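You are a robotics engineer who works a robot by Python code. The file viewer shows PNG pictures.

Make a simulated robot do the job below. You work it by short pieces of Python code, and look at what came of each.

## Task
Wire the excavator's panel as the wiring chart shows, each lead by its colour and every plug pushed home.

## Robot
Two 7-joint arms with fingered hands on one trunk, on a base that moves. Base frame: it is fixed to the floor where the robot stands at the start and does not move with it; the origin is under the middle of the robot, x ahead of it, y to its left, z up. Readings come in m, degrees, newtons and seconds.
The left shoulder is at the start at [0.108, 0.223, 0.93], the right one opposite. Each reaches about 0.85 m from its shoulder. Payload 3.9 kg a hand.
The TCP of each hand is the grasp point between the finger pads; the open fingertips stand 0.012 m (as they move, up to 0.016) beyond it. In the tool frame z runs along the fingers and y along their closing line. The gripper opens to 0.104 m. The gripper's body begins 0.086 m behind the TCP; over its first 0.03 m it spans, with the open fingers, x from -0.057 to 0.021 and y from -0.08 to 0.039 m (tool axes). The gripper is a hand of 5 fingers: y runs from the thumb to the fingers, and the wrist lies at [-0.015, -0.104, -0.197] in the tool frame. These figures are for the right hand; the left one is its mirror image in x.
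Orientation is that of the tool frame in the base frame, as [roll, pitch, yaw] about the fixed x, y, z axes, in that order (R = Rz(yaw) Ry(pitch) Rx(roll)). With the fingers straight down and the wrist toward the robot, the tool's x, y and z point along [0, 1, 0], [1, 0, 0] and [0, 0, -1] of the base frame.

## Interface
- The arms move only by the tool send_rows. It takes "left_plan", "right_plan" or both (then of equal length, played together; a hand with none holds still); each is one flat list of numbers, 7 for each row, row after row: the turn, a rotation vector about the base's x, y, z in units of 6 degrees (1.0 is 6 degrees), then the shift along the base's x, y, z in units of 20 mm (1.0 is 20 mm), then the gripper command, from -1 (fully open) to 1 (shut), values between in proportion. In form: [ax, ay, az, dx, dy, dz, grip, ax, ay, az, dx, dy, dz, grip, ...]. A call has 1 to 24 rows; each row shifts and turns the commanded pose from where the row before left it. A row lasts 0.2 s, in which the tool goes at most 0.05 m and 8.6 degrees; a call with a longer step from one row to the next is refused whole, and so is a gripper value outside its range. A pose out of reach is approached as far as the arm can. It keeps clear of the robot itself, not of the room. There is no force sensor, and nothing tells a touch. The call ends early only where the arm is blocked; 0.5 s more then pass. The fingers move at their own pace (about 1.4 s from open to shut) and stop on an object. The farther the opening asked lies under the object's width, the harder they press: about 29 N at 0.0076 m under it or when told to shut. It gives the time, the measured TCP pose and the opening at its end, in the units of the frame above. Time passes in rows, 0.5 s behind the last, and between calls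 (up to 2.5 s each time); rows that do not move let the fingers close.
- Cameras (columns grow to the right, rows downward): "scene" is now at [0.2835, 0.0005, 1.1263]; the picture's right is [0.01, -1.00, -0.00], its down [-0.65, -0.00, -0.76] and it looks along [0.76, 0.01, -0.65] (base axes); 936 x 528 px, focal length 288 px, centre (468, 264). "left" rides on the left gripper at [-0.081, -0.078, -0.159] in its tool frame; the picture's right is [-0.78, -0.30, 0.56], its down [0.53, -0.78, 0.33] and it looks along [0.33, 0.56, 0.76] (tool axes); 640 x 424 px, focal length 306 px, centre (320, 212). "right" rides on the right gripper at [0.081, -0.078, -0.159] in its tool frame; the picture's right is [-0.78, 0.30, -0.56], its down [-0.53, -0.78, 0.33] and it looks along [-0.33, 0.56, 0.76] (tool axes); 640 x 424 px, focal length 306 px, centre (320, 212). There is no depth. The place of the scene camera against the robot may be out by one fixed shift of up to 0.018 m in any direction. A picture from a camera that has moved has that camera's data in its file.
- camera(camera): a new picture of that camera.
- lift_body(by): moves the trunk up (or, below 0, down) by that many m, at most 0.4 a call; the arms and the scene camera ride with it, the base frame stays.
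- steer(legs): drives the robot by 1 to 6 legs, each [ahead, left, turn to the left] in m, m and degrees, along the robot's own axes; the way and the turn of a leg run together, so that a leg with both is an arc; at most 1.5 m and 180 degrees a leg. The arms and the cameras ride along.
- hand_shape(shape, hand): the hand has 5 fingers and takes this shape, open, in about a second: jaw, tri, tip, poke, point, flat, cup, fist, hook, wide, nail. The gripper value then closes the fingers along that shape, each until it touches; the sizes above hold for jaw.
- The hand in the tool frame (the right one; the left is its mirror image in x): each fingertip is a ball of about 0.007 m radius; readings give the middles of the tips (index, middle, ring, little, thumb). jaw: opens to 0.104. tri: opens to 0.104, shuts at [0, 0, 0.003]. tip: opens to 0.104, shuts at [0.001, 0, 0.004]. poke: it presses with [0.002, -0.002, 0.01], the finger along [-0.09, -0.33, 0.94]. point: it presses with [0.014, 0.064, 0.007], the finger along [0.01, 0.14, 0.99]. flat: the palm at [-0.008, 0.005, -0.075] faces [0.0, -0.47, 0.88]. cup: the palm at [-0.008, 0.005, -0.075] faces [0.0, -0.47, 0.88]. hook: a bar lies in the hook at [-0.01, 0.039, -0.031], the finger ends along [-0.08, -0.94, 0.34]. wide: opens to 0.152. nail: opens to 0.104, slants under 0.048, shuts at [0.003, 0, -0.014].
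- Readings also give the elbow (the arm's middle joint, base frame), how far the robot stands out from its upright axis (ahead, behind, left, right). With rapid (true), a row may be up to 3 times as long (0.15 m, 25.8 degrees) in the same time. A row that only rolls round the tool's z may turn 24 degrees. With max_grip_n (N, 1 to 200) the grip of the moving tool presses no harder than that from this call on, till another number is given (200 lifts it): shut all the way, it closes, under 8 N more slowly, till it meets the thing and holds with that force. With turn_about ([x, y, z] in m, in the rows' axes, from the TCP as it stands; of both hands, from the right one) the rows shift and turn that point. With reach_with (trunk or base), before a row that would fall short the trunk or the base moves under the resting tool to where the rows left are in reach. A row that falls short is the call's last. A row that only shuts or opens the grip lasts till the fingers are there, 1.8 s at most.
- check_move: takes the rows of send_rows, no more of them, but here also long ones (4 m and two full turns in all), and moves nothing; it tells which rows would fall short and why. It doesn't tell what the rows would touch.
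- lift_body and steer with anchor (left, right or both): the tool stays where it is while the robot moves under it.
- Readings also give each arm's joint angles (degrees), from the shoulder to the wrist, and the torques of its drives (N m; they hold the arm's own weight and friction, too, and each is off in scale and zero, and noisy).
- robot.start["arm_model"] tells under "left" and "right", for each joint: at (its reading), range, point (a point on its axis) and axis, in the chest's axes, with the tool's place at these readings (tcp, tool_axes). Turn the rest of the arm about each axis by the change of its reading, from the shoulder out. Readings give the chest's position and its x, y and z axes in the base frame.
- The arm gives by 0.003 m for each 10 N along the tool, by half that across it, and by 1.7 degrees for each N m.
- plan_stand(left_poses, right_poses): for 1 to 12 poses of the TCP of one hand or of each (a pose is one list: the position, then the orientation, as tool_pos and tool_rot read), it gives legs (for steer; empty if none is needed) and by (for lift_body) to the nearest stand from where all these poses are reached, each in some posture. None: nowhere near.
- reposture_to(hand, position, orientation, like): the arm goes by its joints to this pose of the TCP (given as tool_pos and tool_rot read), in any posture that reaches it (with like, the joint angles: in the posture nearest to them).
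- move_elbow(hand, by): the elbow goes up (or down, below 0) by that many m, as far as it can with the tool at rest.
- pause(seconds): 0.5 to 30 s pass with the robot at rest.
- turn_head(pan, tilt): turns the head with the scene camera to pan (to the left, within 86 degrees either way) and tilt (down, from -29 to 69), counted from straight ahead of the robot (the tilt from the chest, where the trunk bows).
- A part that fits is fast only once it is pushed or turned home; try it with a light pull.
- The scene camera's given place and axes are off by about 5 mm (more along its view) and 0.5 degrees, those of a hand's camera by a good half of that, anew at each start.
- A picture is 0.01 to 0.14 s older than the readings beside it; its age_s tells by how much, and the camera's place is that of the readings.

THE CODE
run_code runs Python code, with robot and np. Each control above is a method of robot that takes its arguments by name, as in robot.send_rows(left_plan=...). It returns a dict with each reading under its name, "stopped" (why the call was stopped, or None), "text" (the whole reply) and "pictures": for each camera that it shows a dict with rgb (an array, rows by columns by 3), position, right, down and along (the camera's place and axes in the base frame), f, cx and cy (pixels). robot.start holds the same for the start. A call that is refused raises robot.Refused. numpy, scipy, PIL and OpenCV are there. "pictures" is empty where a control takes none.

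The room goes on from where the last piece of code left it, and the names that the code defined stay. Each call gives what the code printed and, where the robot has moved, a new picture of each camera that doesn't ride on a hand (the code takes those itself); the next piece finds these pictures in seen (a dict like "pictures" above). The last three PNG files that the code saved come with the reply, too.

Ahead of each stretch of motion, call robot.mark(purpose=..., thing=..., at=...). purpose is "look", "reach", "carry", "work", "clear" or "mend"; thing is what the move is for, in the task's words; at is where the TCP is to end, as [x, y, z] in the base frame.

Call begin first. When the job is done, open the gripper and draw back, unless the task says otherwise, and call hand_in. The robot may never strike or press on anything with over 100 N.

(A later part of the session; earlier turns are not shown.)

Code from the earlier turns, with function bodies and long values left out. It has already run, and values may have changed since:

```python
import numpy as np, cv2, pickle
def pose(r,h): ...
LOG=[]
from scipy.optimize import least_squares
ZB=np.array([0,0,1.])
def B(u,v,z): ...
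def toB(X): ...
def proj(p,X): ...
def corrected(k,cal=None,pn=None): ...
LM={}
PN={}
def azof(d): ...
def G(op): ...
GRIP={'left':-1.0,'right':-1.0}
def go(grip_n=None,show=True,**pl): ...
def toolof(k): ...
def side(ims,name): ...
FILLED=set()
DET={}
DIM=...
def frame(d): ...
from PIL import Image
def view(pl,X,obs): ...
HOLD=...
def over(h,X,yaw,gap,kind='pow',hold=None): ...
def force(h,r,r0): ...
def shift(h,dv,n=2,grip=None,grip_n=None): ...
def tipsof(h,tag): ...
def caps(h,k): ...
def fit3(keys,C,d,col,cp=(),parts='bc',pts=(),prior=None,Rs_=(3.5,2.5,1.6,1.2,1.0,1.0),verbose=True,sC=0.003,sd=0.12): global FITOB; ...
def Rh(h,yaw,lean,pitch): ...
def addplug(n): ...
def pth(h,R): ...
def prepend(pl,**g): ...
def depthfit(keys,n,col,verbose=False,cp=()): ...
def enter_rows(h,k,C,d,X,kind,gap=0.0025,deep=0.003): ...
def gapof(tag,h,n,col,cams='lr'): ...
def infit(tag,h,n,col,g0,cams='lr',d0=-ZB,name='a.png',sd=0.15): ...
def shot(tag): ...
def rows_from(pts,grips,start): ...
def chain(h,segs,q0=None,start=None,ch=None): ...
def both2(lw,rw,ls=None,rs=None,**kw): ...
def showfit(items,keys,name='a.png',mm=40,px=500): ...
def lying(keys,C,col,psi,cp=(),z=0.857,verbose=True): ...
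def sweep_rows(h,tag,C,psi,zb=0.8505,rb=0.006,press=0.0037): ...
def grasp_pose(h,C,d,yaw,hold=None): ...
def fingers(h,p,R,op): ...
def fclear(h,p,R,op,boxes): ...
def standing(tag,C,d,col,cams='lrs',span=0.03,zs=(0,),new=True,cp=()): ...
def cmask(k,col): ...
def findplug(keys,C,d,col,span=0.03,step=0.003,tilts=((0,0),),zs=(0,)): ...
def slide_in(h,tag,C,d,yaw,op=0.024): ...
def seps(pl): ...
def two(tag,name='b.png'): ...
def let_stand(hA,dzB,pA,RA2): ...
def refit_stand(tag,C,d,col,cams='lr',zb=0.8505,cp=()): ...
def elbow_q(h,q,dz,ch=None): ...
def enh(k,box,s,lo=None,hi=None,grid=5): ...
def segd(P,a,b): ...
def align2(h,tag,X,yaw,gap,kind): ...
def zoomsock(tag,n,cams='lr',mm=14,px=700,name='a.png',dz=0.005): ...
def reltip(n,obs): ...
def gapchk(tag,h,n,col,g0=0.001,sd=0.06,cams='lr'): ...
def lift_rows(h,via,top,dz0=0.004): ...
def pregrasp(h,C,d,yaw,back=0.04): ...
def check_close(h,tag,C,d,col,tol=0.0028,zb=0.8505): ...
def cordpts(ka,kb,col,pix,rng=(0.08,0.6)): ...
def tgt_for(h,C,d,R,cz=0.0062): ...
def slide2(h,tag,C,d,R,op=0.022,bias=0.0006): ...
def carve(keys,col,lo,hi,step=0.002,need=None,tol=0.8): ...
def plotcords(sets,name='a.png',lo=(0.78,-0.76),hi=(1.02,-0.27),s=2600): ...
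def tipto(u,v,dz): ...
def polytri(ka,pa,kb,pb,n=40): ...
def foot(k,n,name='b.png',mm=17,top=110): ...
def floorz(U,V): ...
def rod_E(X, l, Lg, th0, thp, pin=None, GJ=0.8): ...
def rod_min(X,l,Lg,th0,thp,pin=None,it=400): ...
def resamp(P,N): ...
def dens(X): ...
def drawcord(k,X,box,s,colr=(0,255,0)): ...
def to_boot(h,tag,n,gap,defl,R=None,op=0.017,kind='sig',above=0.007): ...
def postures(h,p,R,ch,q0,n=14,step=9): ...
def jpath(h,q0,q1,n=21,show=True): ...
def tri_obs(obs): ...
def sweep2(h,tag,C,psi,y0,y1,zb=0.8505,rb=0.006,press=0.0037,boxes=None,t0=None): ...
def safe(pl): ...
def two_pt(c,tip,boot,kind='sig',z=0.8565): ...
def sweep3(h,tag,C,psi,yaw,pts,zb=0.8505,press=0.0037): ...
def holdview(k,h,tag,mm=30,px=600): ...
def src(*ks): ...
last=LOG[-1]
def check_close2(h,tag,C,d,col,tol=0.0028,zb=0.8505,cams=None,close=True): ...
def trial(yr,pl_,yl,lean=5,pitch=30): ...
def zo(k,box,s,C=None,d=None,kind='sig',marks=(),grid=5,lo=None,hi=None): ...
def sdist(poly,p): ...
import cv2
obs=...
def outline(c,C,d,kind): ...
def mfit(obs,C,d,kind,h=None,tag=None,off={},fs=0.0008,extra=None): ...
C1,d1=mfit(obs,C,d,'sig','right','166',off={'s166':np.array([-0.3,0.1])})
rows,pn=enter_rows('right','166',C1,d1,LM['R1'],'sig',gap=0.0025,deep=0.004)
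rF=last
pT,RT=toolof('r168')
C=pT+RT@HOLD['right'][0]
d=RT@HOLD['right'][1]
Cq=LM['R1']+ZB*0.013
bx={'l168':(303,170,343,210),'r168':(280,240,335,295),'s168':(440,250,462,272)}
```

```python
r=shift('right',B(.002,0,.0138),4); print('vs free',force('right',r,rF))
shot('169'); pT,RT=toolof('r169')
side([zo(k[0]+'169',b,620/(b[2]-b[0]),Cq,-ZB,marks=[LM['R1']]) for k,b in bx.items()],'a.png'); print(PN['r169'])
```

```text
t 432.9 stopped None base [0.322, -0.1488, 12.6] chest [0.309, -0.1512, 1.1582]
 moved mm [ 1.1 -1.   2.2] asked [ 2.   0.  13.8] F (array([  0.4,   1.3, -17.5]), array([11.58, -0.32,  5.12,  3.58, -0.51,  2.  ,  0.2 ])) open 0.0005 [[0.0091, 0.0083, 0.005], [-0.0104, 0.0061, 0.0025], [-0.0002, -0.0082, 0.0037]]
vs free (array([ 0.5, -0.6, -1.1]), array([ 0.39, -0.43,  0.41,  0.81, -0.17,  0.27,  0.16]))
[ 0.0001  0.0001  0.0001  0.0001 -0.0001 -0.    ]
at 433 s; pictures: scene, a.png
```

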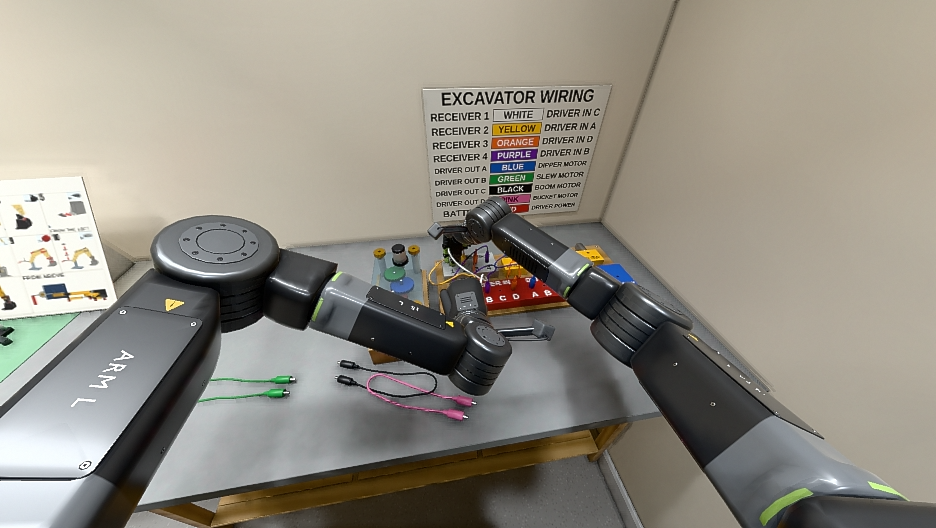

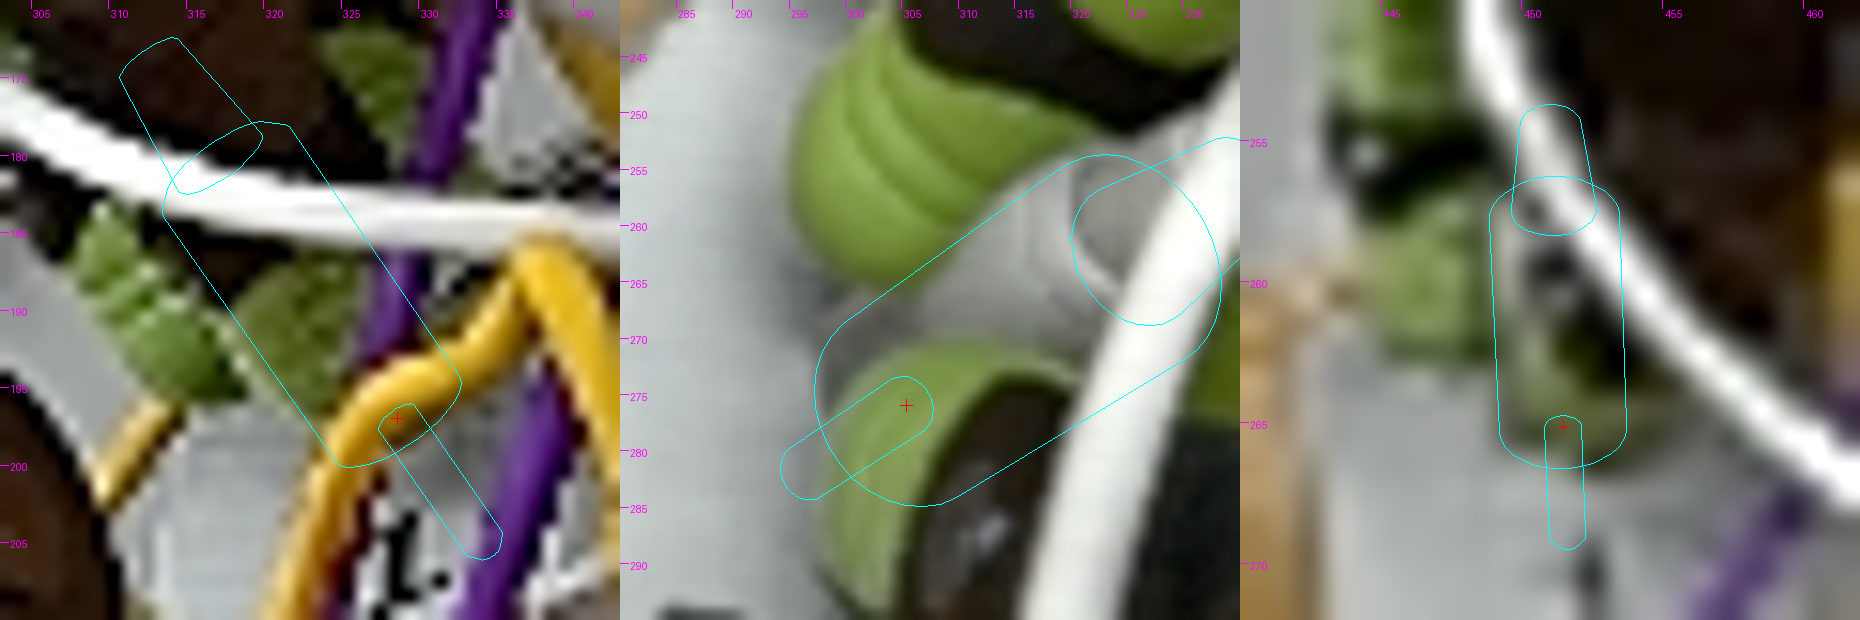

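```python
addplug('R1')
pL,RL=over('left',LM['IC'],-10,0.010,'sig'); print(toB(pL),toB(RL[:,2]).round(2))
p0,R0=pose(last,'right'); pl0,Rl0=pose(last,'left'); g0=GRIP['right']; GRIP['right']=G(0.026)
rw=[(p0+B(-.002,0,.045),R0,None,0.012),(B(.925,-.36,1.01),Rh('right',12,12,10)),(B(.875,-.50,1.01),Rh('right',15,22,20)),(B(.84,-.558,.952),Rh('right',15,22,22),G(0.028))]
lw=[(pl0+B(0,0,0.002),Rl0,1,0.0004),(B(.772,-.385,.935),Rh('left',-4,15,18),1,0.018),(pL+B(-.028,0,.006),RL,1,0.014),(pL,RL,1,0.008)]
pl=prepend(both2(lw,rw,vmax=0.025)); ok=safe(pl); view(pl,LM['IC']+ZB*0.005,'right'); GRIP['right']=g0
a=toB(pl0+np.cumsum(pl['left'][:,3:6],0)*0.02); print(np.linalg.norm(a-toB(LM['R1']),axis=1).round(2))
```

```text
[ 0.8368 -0.4136  0.9296] [ 0.   -0.41 -0.91]
left 18 q [  96.    7. -105.   77.   55.  -44.   93.] elbow end [ 0.63 -0.02  1.17] minV -0.037 minZ 1.166 wrist [ 0.73 -0.3   1.1 ] err 0.0 margin 23.0
right 18 q [ 48.  52. -34.  84.  91. -47.  -9.] elbow end [ 0.41 -0.72  1.02] minV -0.724 minZ 1.017 wrist [ 0.7  -0.68  1.08] err 0.0 margin 33.0
[(-0.018, 'r:pR1', 0, 'tips'), (0.004, 'r:pR2', 0, 'little'), (0.006, 'l:pIB', 17, 'tips'), (0.006, 'l:pID', 15, 'tips'), (0.009, 'r:pR3', 0, 'little')]
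safe
right cam sees at [147. 228.] dist 0.287 elev 43.0 az 50 [(0.043, 'l:thumb'), (0.049, 'r:wrist'), (0.051, 'l:fing')]
head [(0.014, 'l:thumb'), (0.026, 'l:thenar'), (0.031, 'l:wrist')]
[0.19 0.19 0.19 0.19 0.19 0.19 0.19 0.19 0.19 0.2  0.2  0.19 0.19 0.18 0.18 0.17 0.17 0.16 0.16]
at 433 s; pictures: scene
```

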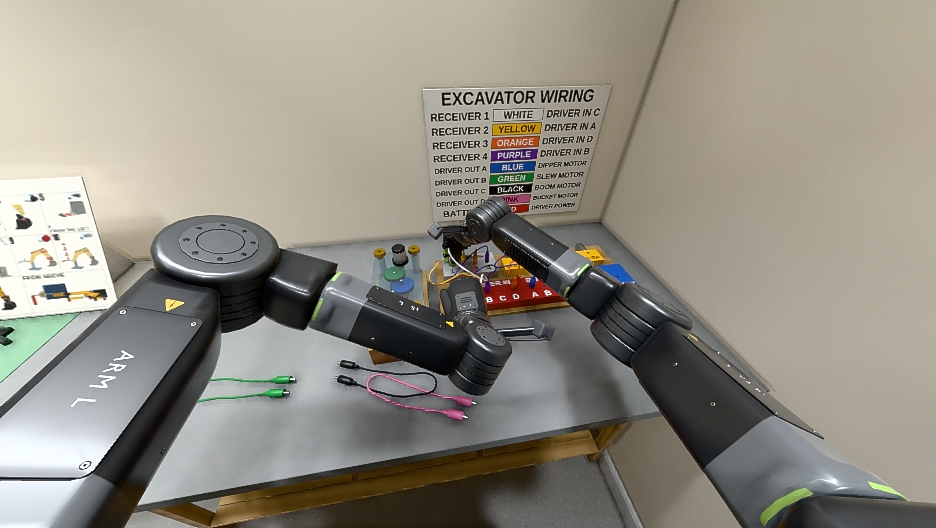

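```python
if ok:
    robot.mark(purpose='carry',thing='white lead: second plug to DRIVER IN C',at=[float(x) for x in pL])
    r=go(**pl); print(np.array(r['left_fingertips'])[[0,1,4]].tolist(),r['stands out'])
    shot('170'); two('170')
    pT,RT=toolof('l170'); C=pT+RT@HOLD['left'][0]; d=RT@HOLD['left'][1]
    def boxes(tag,X,cams='lrs',mm=26):
        o={}
        for c_ in cams:
            c=corrected(c_+tag); u,v=proj(c,X); h_=max(9,int(mm*1e-3*c['f']/((X-c['position'])@c['along']))); o[c_+tag]=(int(u)-h_,int(v)-h_,int(u)+h_,int(v)+h_)
        return o
    def zz(tag,C,d,kind,marks,cams='lrs',mm=26,X=None,name='a.png',px=600):
        bx=boxes(tag,C+d*0.008 if X is None else X,cams,mm); o=Image.new('RGB',(px*len(bx),2*px))
        for i,(k,b) in enumerate(bx.items()):
            o.paste(zo(k,b,px/(b[2]-b[0]),C,d,kind,marks=marks),(px*i,0)); o.paste(zo(k,b,px/(b[2]-b[0])),(px*i,px))
        o.save(name)
    zz('170',C,d,'sig',[LM['IC']],mm=32); print({c:list(DET.get(c+'170',{})) for c in 'lrs'})
```

```text
t 437.7 stopped None base [0.322, -0.1488, 12.6] chest [0.3104, -0.154, 1.1582]
  left [0.9228, -0.1455, 0.9307] [175.0, 23.3, 95.5] open 0.0 q [95.8, 7.1, -104.9, 77.3, 55.3, -44.1, 92.8] elbow [0.6137, 0.1663, 1.1683]
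  right [0.9679, -0.2827, 0.951] [156.4, -20.3, 130.9] open 0.0278 q [48.2, 52.1, -34.9, 84.7, 90.7, -45.9, -8.8] elbow [0.6065, -0.5732, 1.0221]
[[-0.0101, 0.0096, 0.0054], [0.0103, -0.002, 0.0017], [0.0013, -0.0086, 0.0032]] [0.655, 0.382, 0.313, 0.552]
{'l': ['OB', 'OC', 'OD', 'Boom', 'Slew'], 'r': ['IC', 'OB', 'OC', 'OD', 'PW', 'Boom'], 's': ['IC', 'OB', 'OC', 'OD', 'PW', 'BT', 'kFL', 'kFR']}
at 438 s; pictures: scene, b.png, a.png
```

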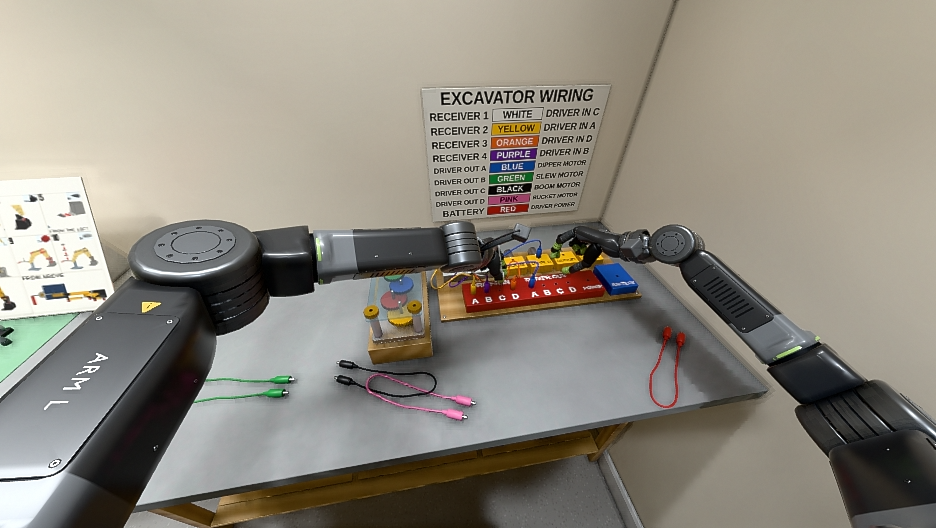

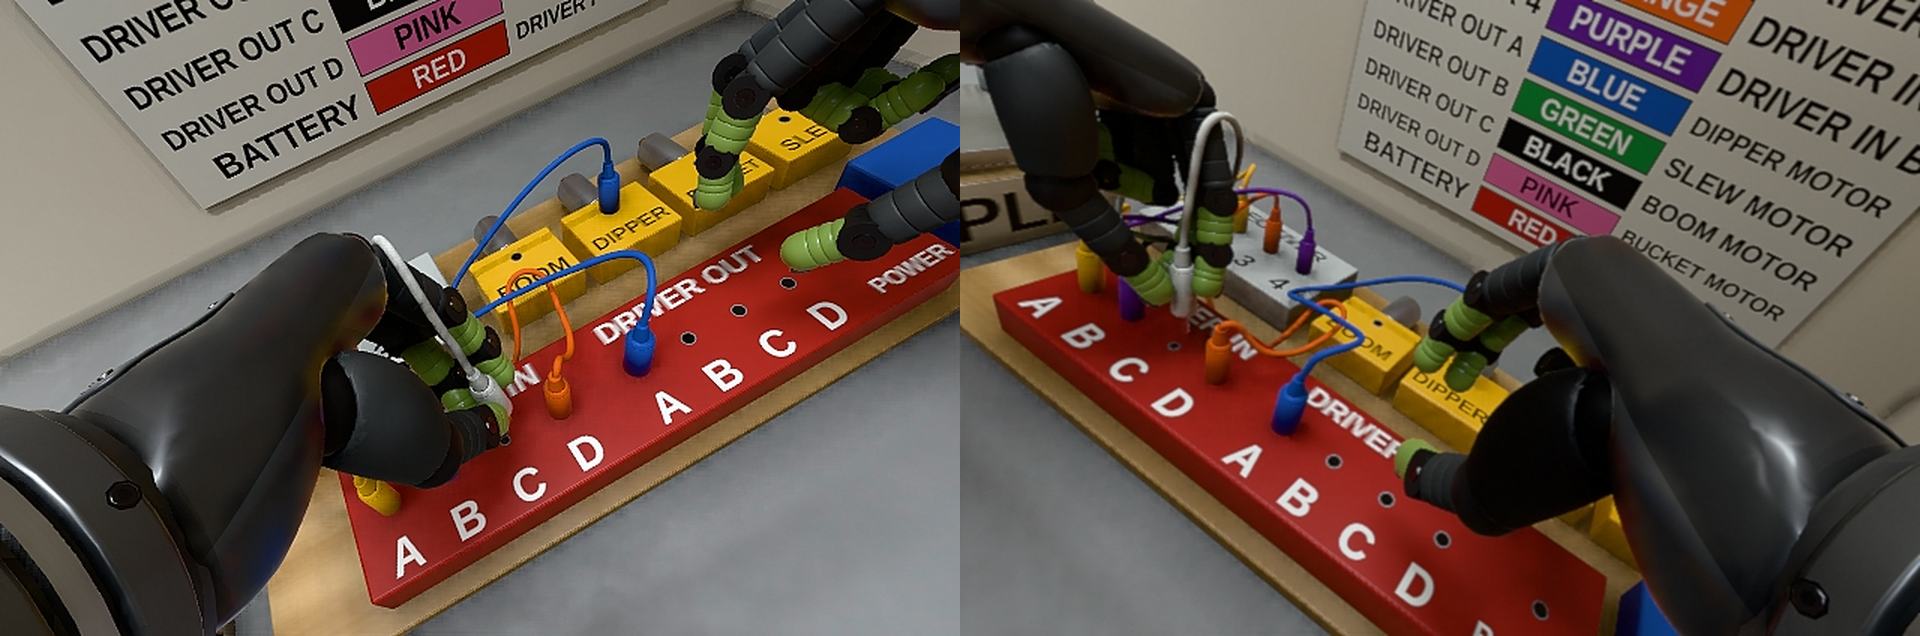

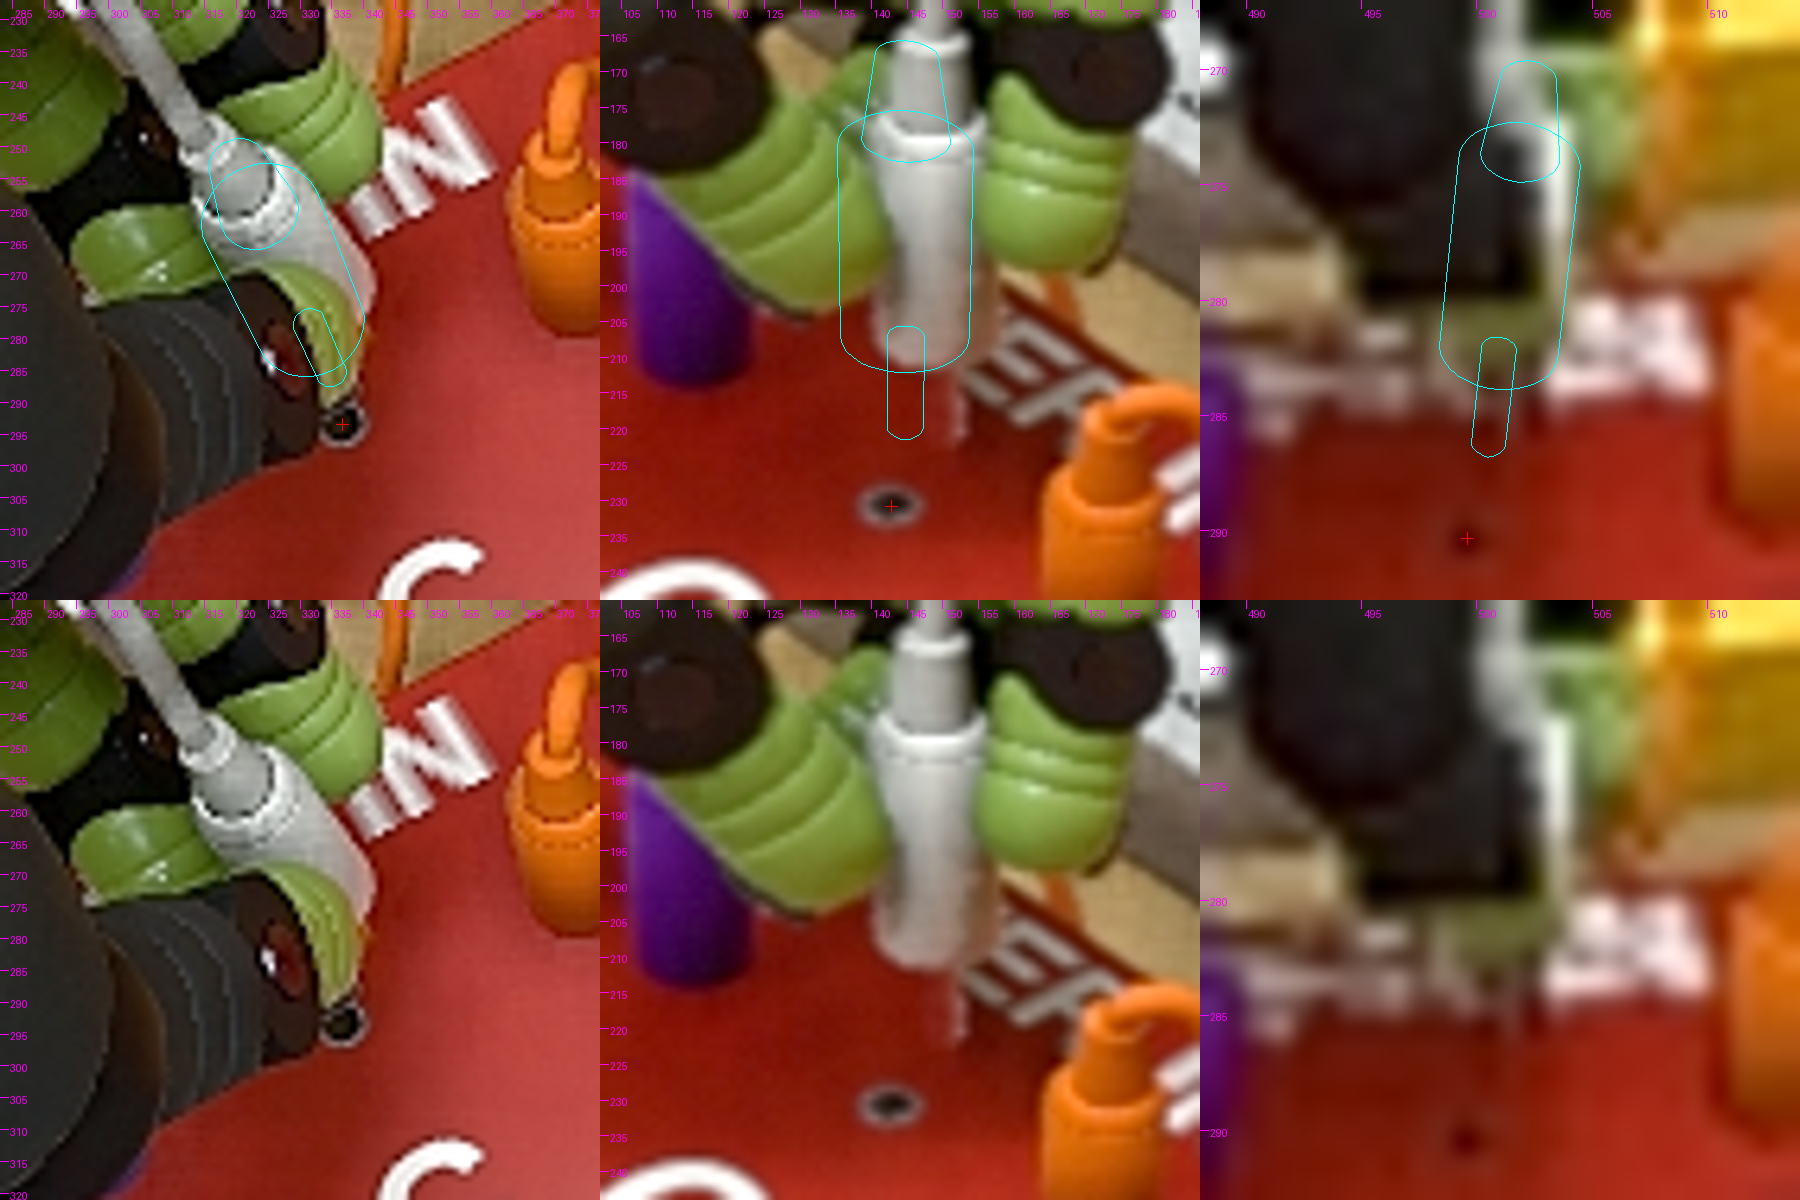

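```python
obs=[('r170','b',[(157.3,200),(157.8,206),(150,211.7),(145,210.7),(140.4,205),(139.6,180),(156,179)]),('r170','c',[(143,175),(143.3,169),(154.3,176),(153.6,168),(148.5,178.8)]),('r170','ax',[(150.3,217)]),('r170','tip',[(150.5,221.5)]),
('l170','b',[(332,255),(337,263),(341.3,270),(313.3,258),(314,262)]),('l170','c',[(315.5,258),(319,261.7),(323,260.5),(326,255)])]
C1,d1=mfit(obs,C,d,'sig','left','170',fs=0.003); print('tip-socket',(toB(C1+d1*.0272-LM['IC'])*1000).round(1))
C2,d2=fit3(['l170','r170'],C1,d1,'white',caps('left','170'),parts='bc',Rs_=(1.6,1.2,1.0,1.0)); print('tip-socket',(toB(C2+d2*.0272-LM['IC'])*1000).round(1))
zz('170',C1,d1,'sig',[LM['IC']],mm=32); print(PN['l170'],PN['r170'])
```

```text
rms 1.06 sd [0.13 0.16 0.27 0.01 0.01] d [-0.051 -0.113 -0.992]
in tool [-0.0011  0.0023  0.0058] [ 0.282 -0.111  0.953] fd [11.  12.8 11.4]
tip-socket [ 1.6 -6.  13.1]
fit n [18, 10] rms 1.14 C [ 0.8411 -0.4186  0.9254] d [ 0.04  -0.11  -0.993] sd mm [0.21 0.11 0.23] deg [0.5 0.7]
tip-socket [ 5.7 -5.7 11.9]
[ 0.0002 -0.     -0.     -0.0009  0.0003  0.0001] [-0.0008 -0.0001  0.0002 -0.0013  0.      0.0011]
at 438 s; pictures: a.png
```

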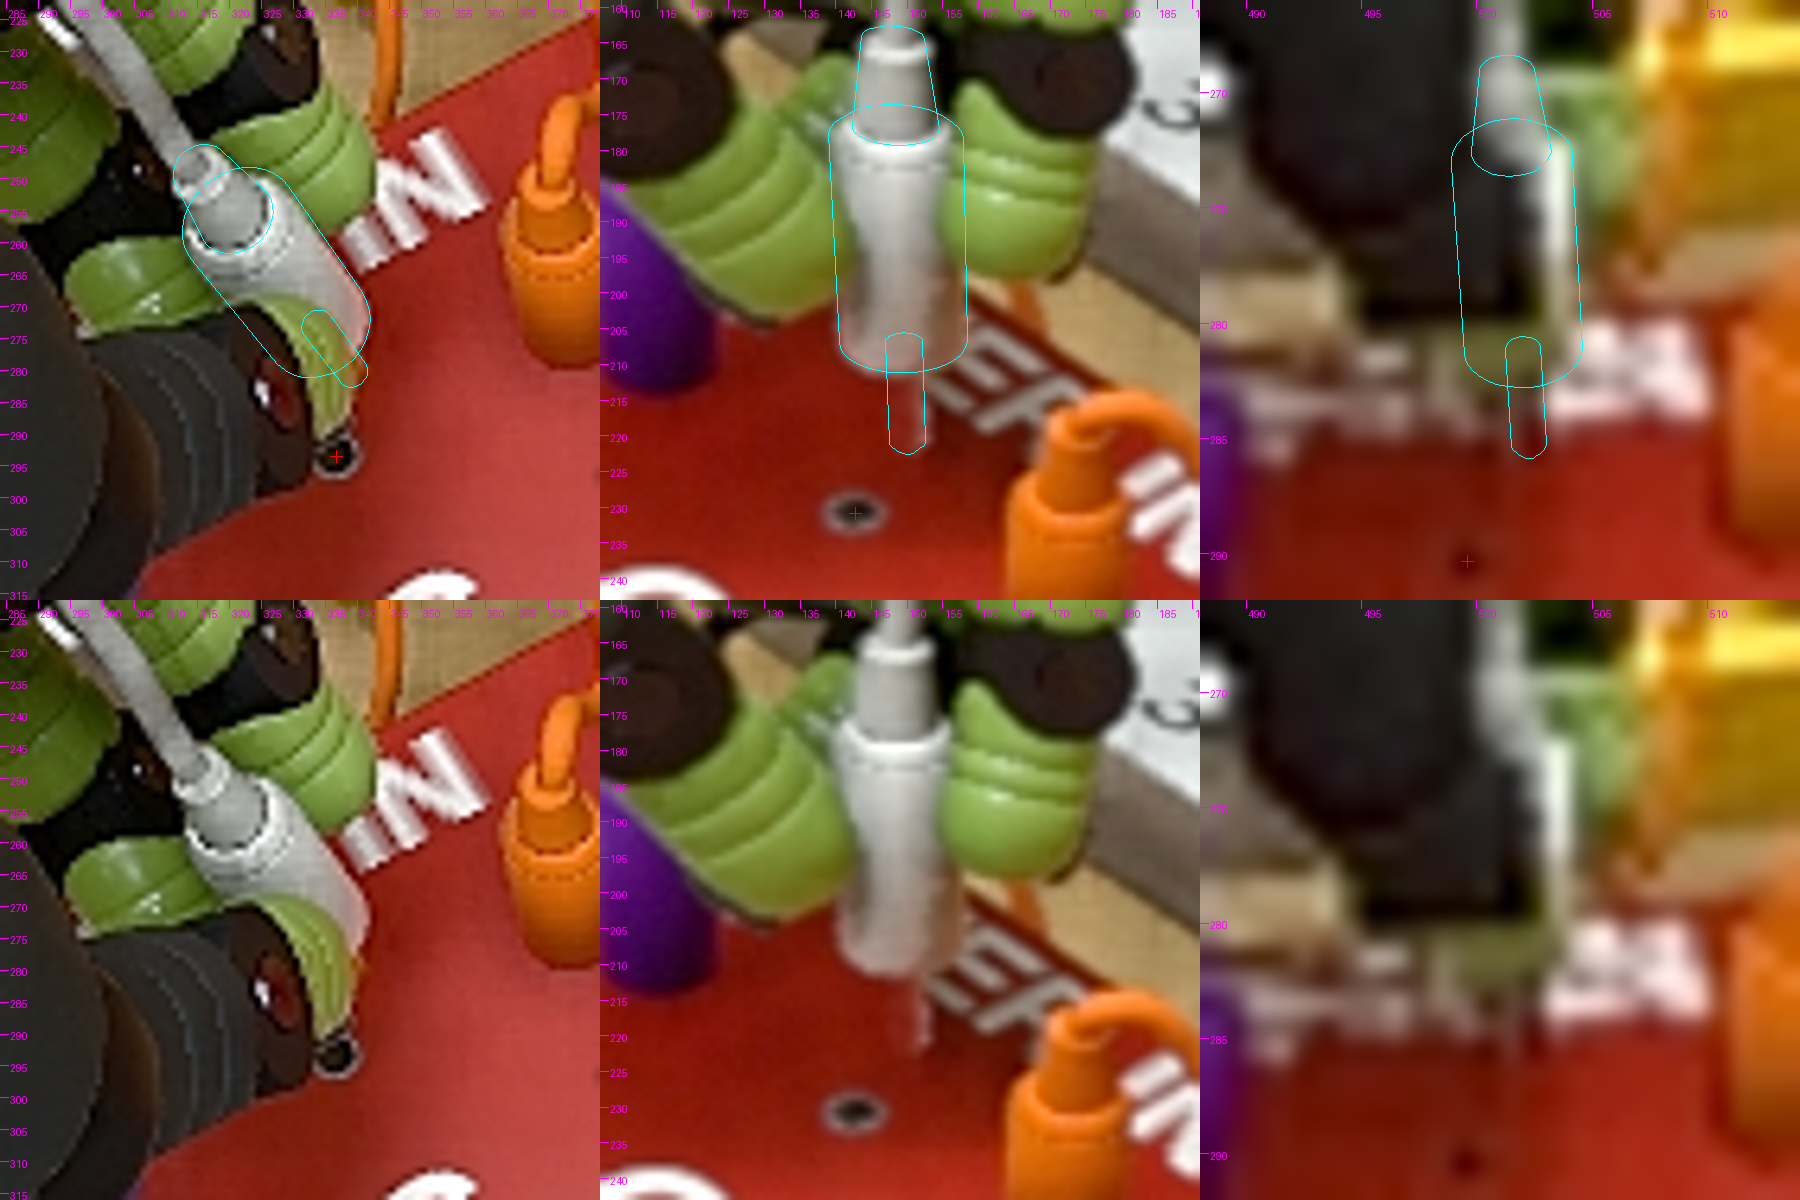

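```python
pT,RT=toolof('l170'); HOLD['left']=(RT.T@(C1-pT),RT.T@d1)
rows,pn=enter_rows('left','170',C1,d1,LM['IC'],'sig',gap=0.0025,deep=0.004)
if safe({'left':rows}):
    robot.mark(purpose='work',thing='white lead: plug into DRIVER IN C',at=[float(x) for x in LM['IC']+ZB*0.018])
    FILLED.add('IC'); r0=last; r=go(left=rows); print(force('left',r,r0),np.array(r['left_fingertips'])[[0,1,4]].tolist())
    shot('171'); pT,RT=toolof('l171'); C=pT+RT@HOLD['left'][0]; d=RT@HOLD['left'][1]; print('tip-socket by hold',(toB(C+d*.0272-LM['IC'])*1000).round(1),toB(d).round(3))
    zz('171',C,d,'sig',[LM['IC']],mm=30)
```

```text
turn 7.1 shift mm [ -3.2   2.4 -10.1]
safe
t 439.4 stopped None base [0.322, -0.1488, 12.6] chest [0.3076, -0.1528, 1.1617]
  left [0.9185, -0.1441, 0.9163] [173.4, 16.6, 94.9] open 0.0 q [96.3, 4.2, -108.0, 76.8, 52.7, -47.9, 93.4] elbow [0.617, 0.1532, 1.1705]
(array([-1.2,  0.5,  3.3]), array([-1.42,  0.09, -1.31, -0.25,  0.32, -0.19, -0.06])) [[-0.0101, 0.0096, 0.0054], [0.0103, -0.002, 0.0017], [0.001, -0.0076, 0.0022]]
tip-socket by hold [-0.1  0.6 -2.8] [-0.003 -0.003 -1.   ]
at 439 s; pictures: scene, a.png
```

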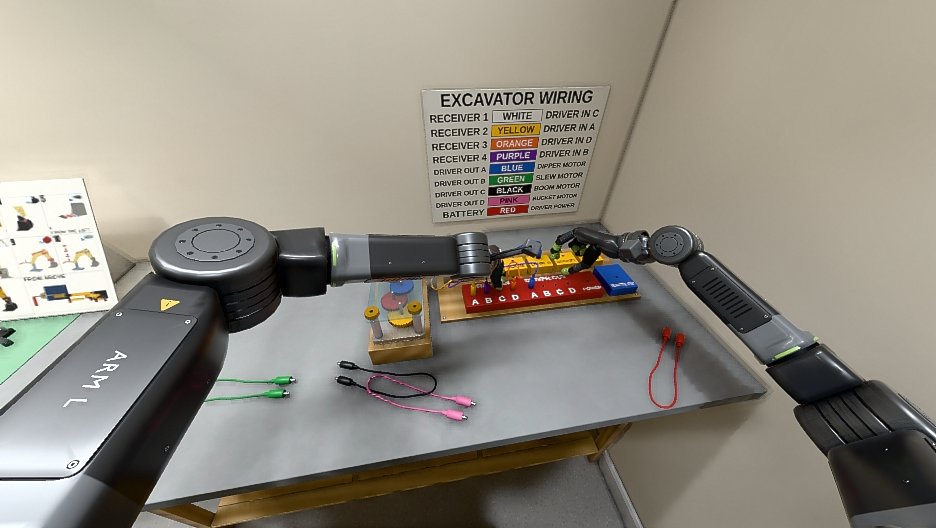

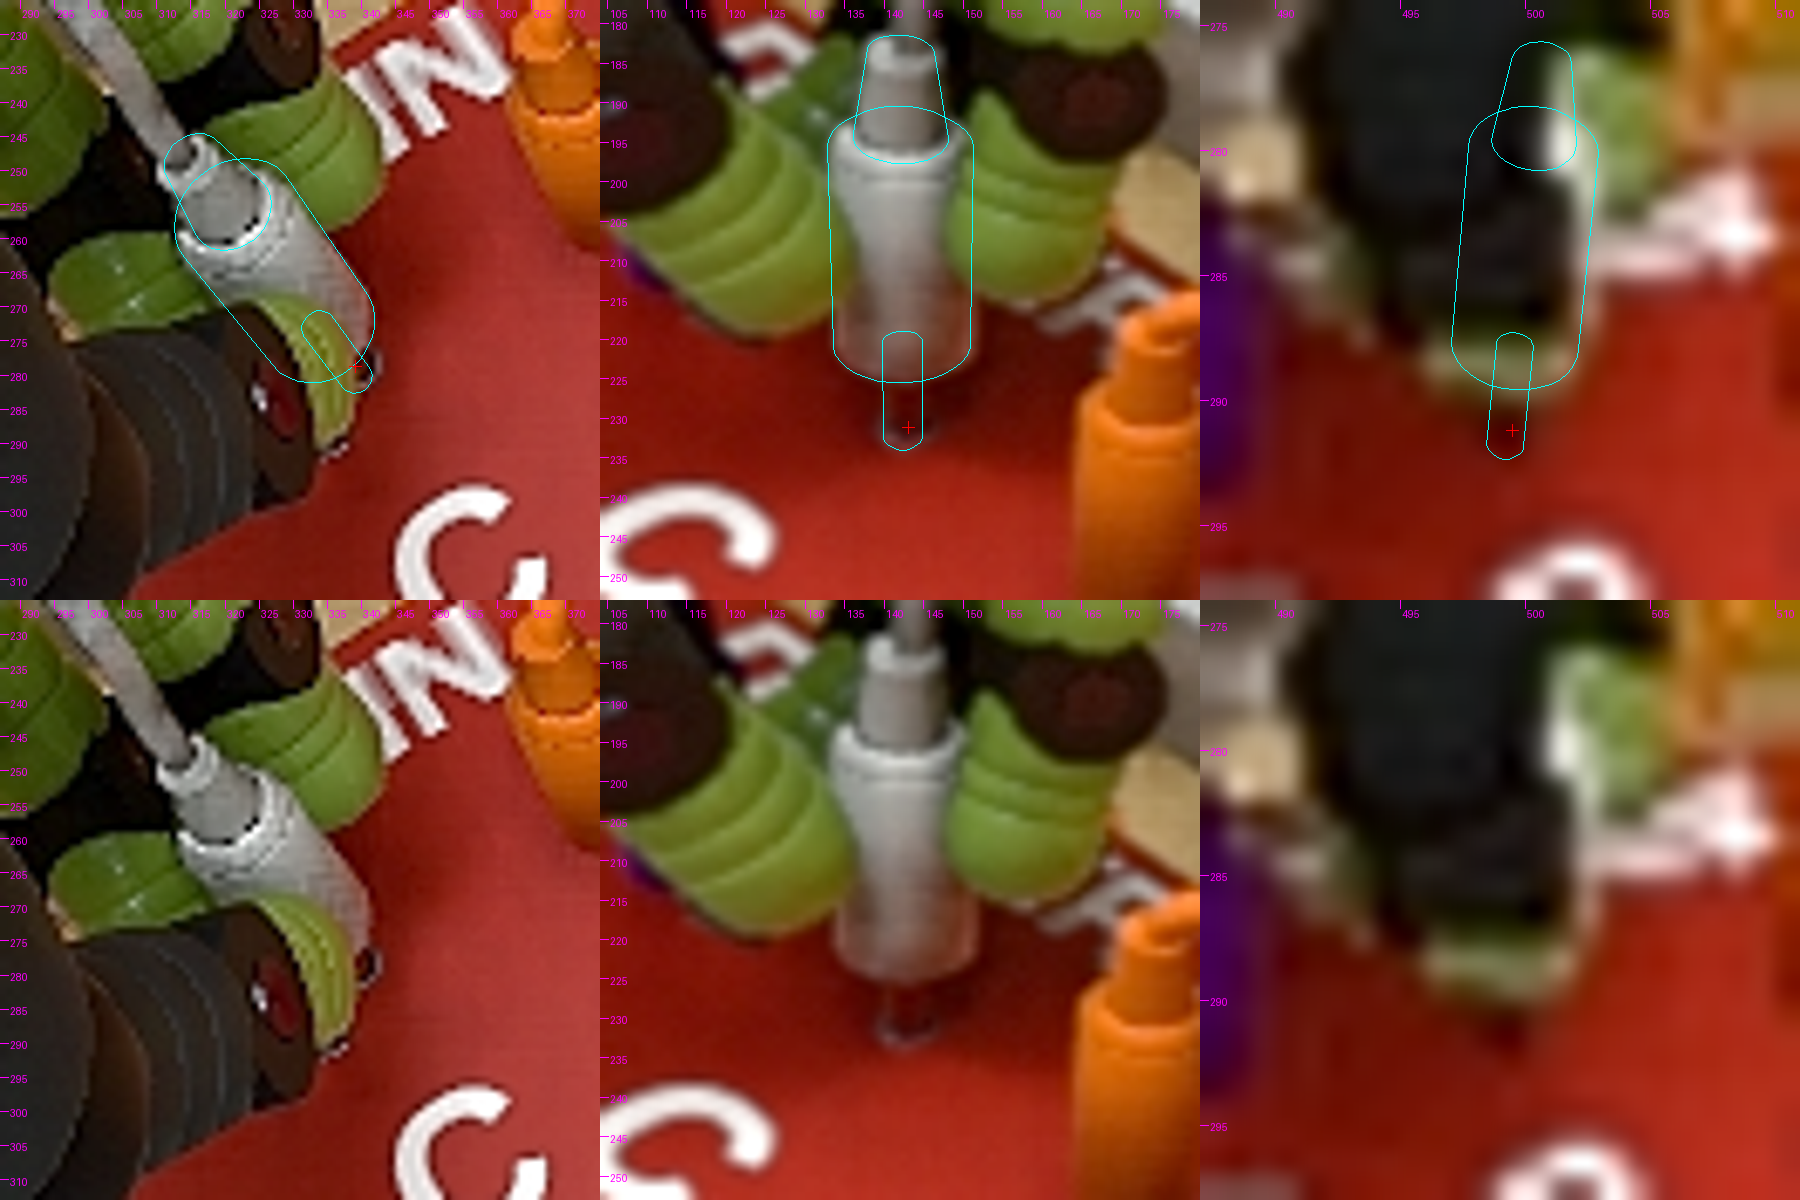

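```python
rF=last
r=shift('left',B(-.0015,0,-.0225),7,grip_n=12)
shot('172'); pT,RT=toolof('l172'); C=pT+RT@HOLD['left'][0]; d=RT@HOLD['left'][1]; print('gap by hold',(toB(C+d*.013-LM['IC'])*1000).round(1),toB(d).round(3))
zz('172',LM['IC']+ZB*0.013,-ZB,'sig',[LM['IC']],mm=30,X=LM['IC']+ZB*0.015)
```

```text
t 441.2 stopped None base [0.322, -0.1488, 12.6] chest [0.3074, -0.1537, 1.1604]
 moved mm [ -0.7  -0.1 -14.7] asked [ -1.5   0.  -22.5] F (array([-2.4,  1.9, 12.9]), array([-6.51, -0.29, -4.48,  0.19,  0.93, -0.81, -0.05])) open 0.0 [[-0.0101, 0.0096, 0.0054], [0.0106, -0.0028, 0.0007], [-0.0005, -0.0058, 0.0014]]
gap by hold [-1.1 -0.2 -3.1] [ 0.004 -0.002 -1.   ]
at 441 s; pictures: scene, a.png
```

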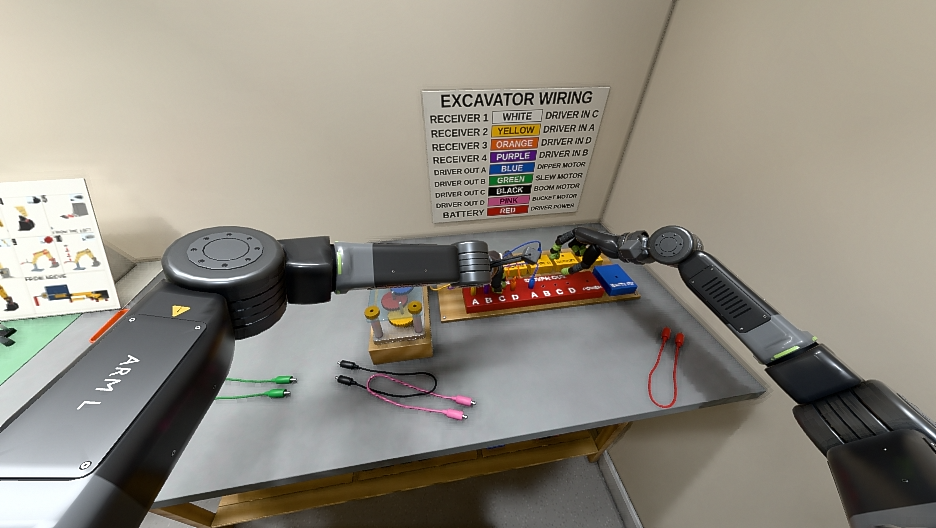

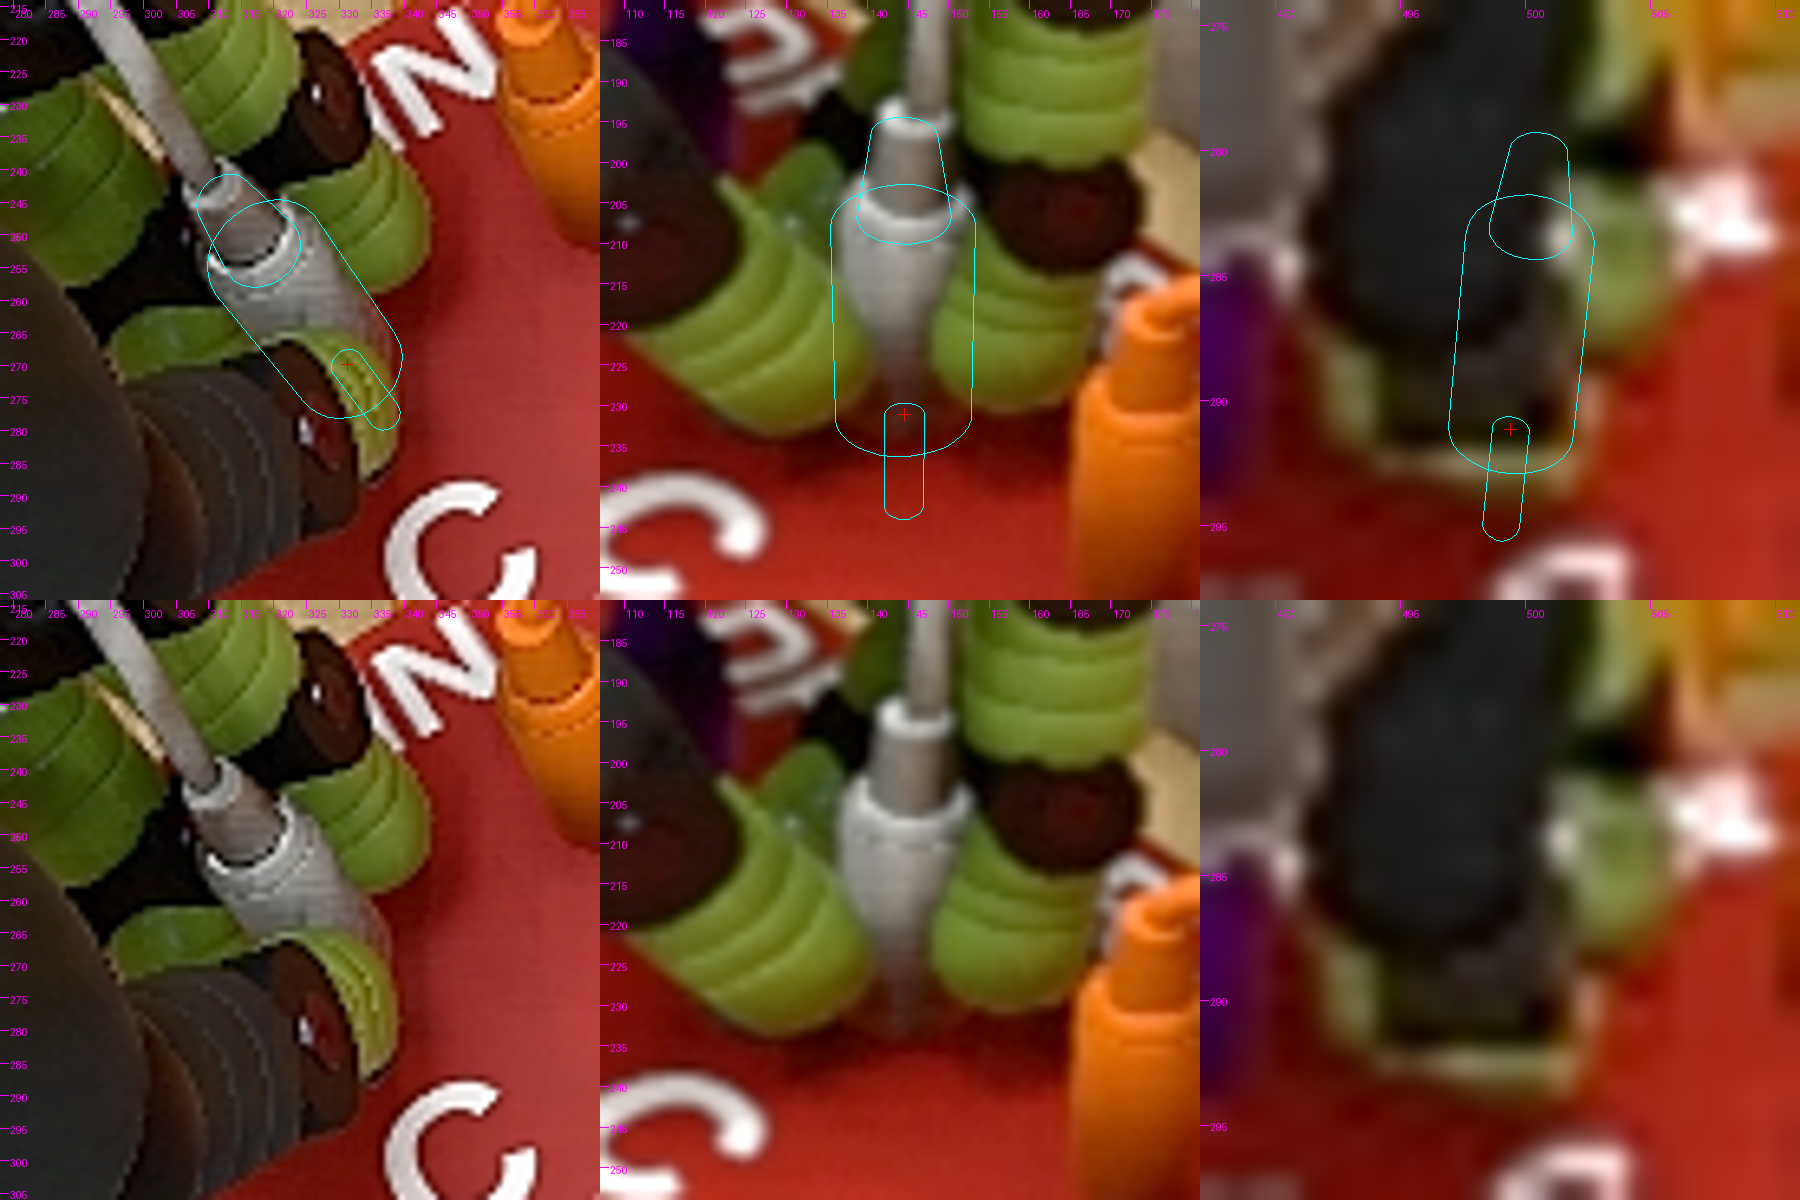

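```python
for i,L in enumerate(LOG):
    if 274<L['t']<282 or 296<L['t']<302: print(L['t'],toB(L['left_tool_pos']).round(4),toB(pose(L,'left')[1][:,2]).round(2),round(azof(pose(L,'left')[1][:,1])),L['left_opening'],np.array(L['left_fingertips'])[[0,1,4]].tolist(),force('left',L,LOG[i-1])[0])
print(toB(pose(last,'left')[1][:,2]).round(2))
```

```text
274.2 [ 0.8355 -0.3471  0.9175] [-0.06 -0.33 -0.94] -8 0.0001 [[-0.0091, 0.0129, 0.005], [0.009, 0.0019, 0.0023], [0.0012, -0.0065, 0.0028]] [-0.9  0.8  1.8]
276.0 [ 0.8336 -0.3473  0.8993] [-0.05 -0.34 -0.94] -8 0.0003 [[-0.0097, 0.0114, 0.0047], [0.0094, 0.003, 0.0018], [0.0007, -0.0034, 0.0019]] [ 2.6 -2.1  8. ]
277.5 [ 0.8355 -0.3501  0.9242] [-0.04 -0.19 -0.98] -8 0.0193 [[-0.0084, 0.0162, 0.0038], [0.0081, 0.0162, 0.0038], [-0.0005, -0.0175, 0.0033]] [ -2.5   1.9 -11.3]
278.8 [ 0.8361 -0.3509  0.9248] [-0.03 -0.19 -0.98] -8 0.0001 [[-0.0101, 0.0033, 0.0044], [0.0086, 0.0059, 0.0038], [-0.0003, -0.0094, 0.0031]] [ 3.4 -1.9  0.5]
280.3 [ 0.8378 -0.351   0.9171] [-0.03 -0.19 -0.98] -8 0.0002 [[-0.0087, 0.004, 0.0045], [0.0086, 0.004, 0.0028], [0.0002, -0.0077, 0.0016]] [-3.5  5.8 19.9]
281.6 [ 0.8378 -0.3499  0.9198] [-0.04 -0.19 -0.98] -8 0.0001 [[-0.0091, 0.0048, 0.005], [0.0086, 0.004, 0.0028], [0.0002, -0.0077, 0.0016]] [  2.3  -3.6 -22.4]
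296.8 [ 0.8363 -0.4477  0.9258] [ 0.09 -0.15 -0.98] -5 0.0184 [[-0.0096, 0.0164, 0.0046], [0.0092, 0.0161, 0.0038], [-0.0003, -0.0169, 0.0024]] [ 2.7 -2.   0.2]
298.1 [ 0.8359 -0.4472  0.9232] [ 0.09 -0.15 -0.98] -5 0.0045 [[-0.0094, 0.0089, 0.0044], [0.0092, 0.0047, 0.0039], [0.0012, -0.0137, 0.0031]] [ 0.6  0.  -0.2]
299.5 [ 0.8352 -0.4471  0.9174] [ 0.1  -0.16 -0.98] -5 0.0038 [[-0.0074, 0.0065, 0.0037], [0.0086, 0.0061, 0.0053], [-0.0004, -0.0084, 0.0021]] [-4.3  4.1 16.2]
300.1 [ 0.8348 -0.4448  0.9156] [ 0.11 -0.15 -0.98] -5 0.0041 [[-0.0074, 0.0065, 0.0037], [0.0091, 0.0072, 0.005], [-0.0004, -0.0084, 0.0021]] [ 1.1 -0.5  4.3]
301.9 [ 0.8352 -0.4459  0.9193] [ 0.09 -0.15 -0.98] -5 0.0032 [[-0.0079, 0.0078, 0.0038], [0.0084, 0.0044, 0.0039], [-0.0013, -0.0093, 0.0017]] [  4.   -3.7 -28.1]
[ 0.06 -0.3  -0.95]
at 441 s; pictures: none, as the robot has not moved
```

```python
rows,tg=to_boot('left','172','IC',0.0022,0.0075,R=Rh('left',-10,11,1))
r=go(left=rows); print(np.array(r['left_fingertips'])[[0,1,4]].tolist())
shot('173'); pT,RT=toolof('l173'); print('tcp-target',(toB(pT-tg)*1000).round(1))
zz('173',LM['IC']+ZB*0.013,-ZB,'sig',[LM['IC']],mm=32,X=LM['IC']+ZB*0.02)
```

```text
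shift [ 3.1 -2.3 23.3]
t 442.6 stopped None base [0.322, -0.1488, 12.6] chest [0.3103, -0.1526, 1.1569]
  left [0.921, -0.1457, 0.9216] [179.2, 11.0, 97.2] open 0.0182 q [99.0, -0.4, -107.5, 69.6, 65.8, -53.3, 82.4] elbow [0.6213, 0.1253, 1.1835]
[[-0.0077, 0.0155, 0.0034], [0.0081, 0.0165, 0.0039], [0.0001, -0.0173, 0.0035]]
tcp-target [-0.3  1.  -2.6]
at 443 s; pictures: scene, a.png
```

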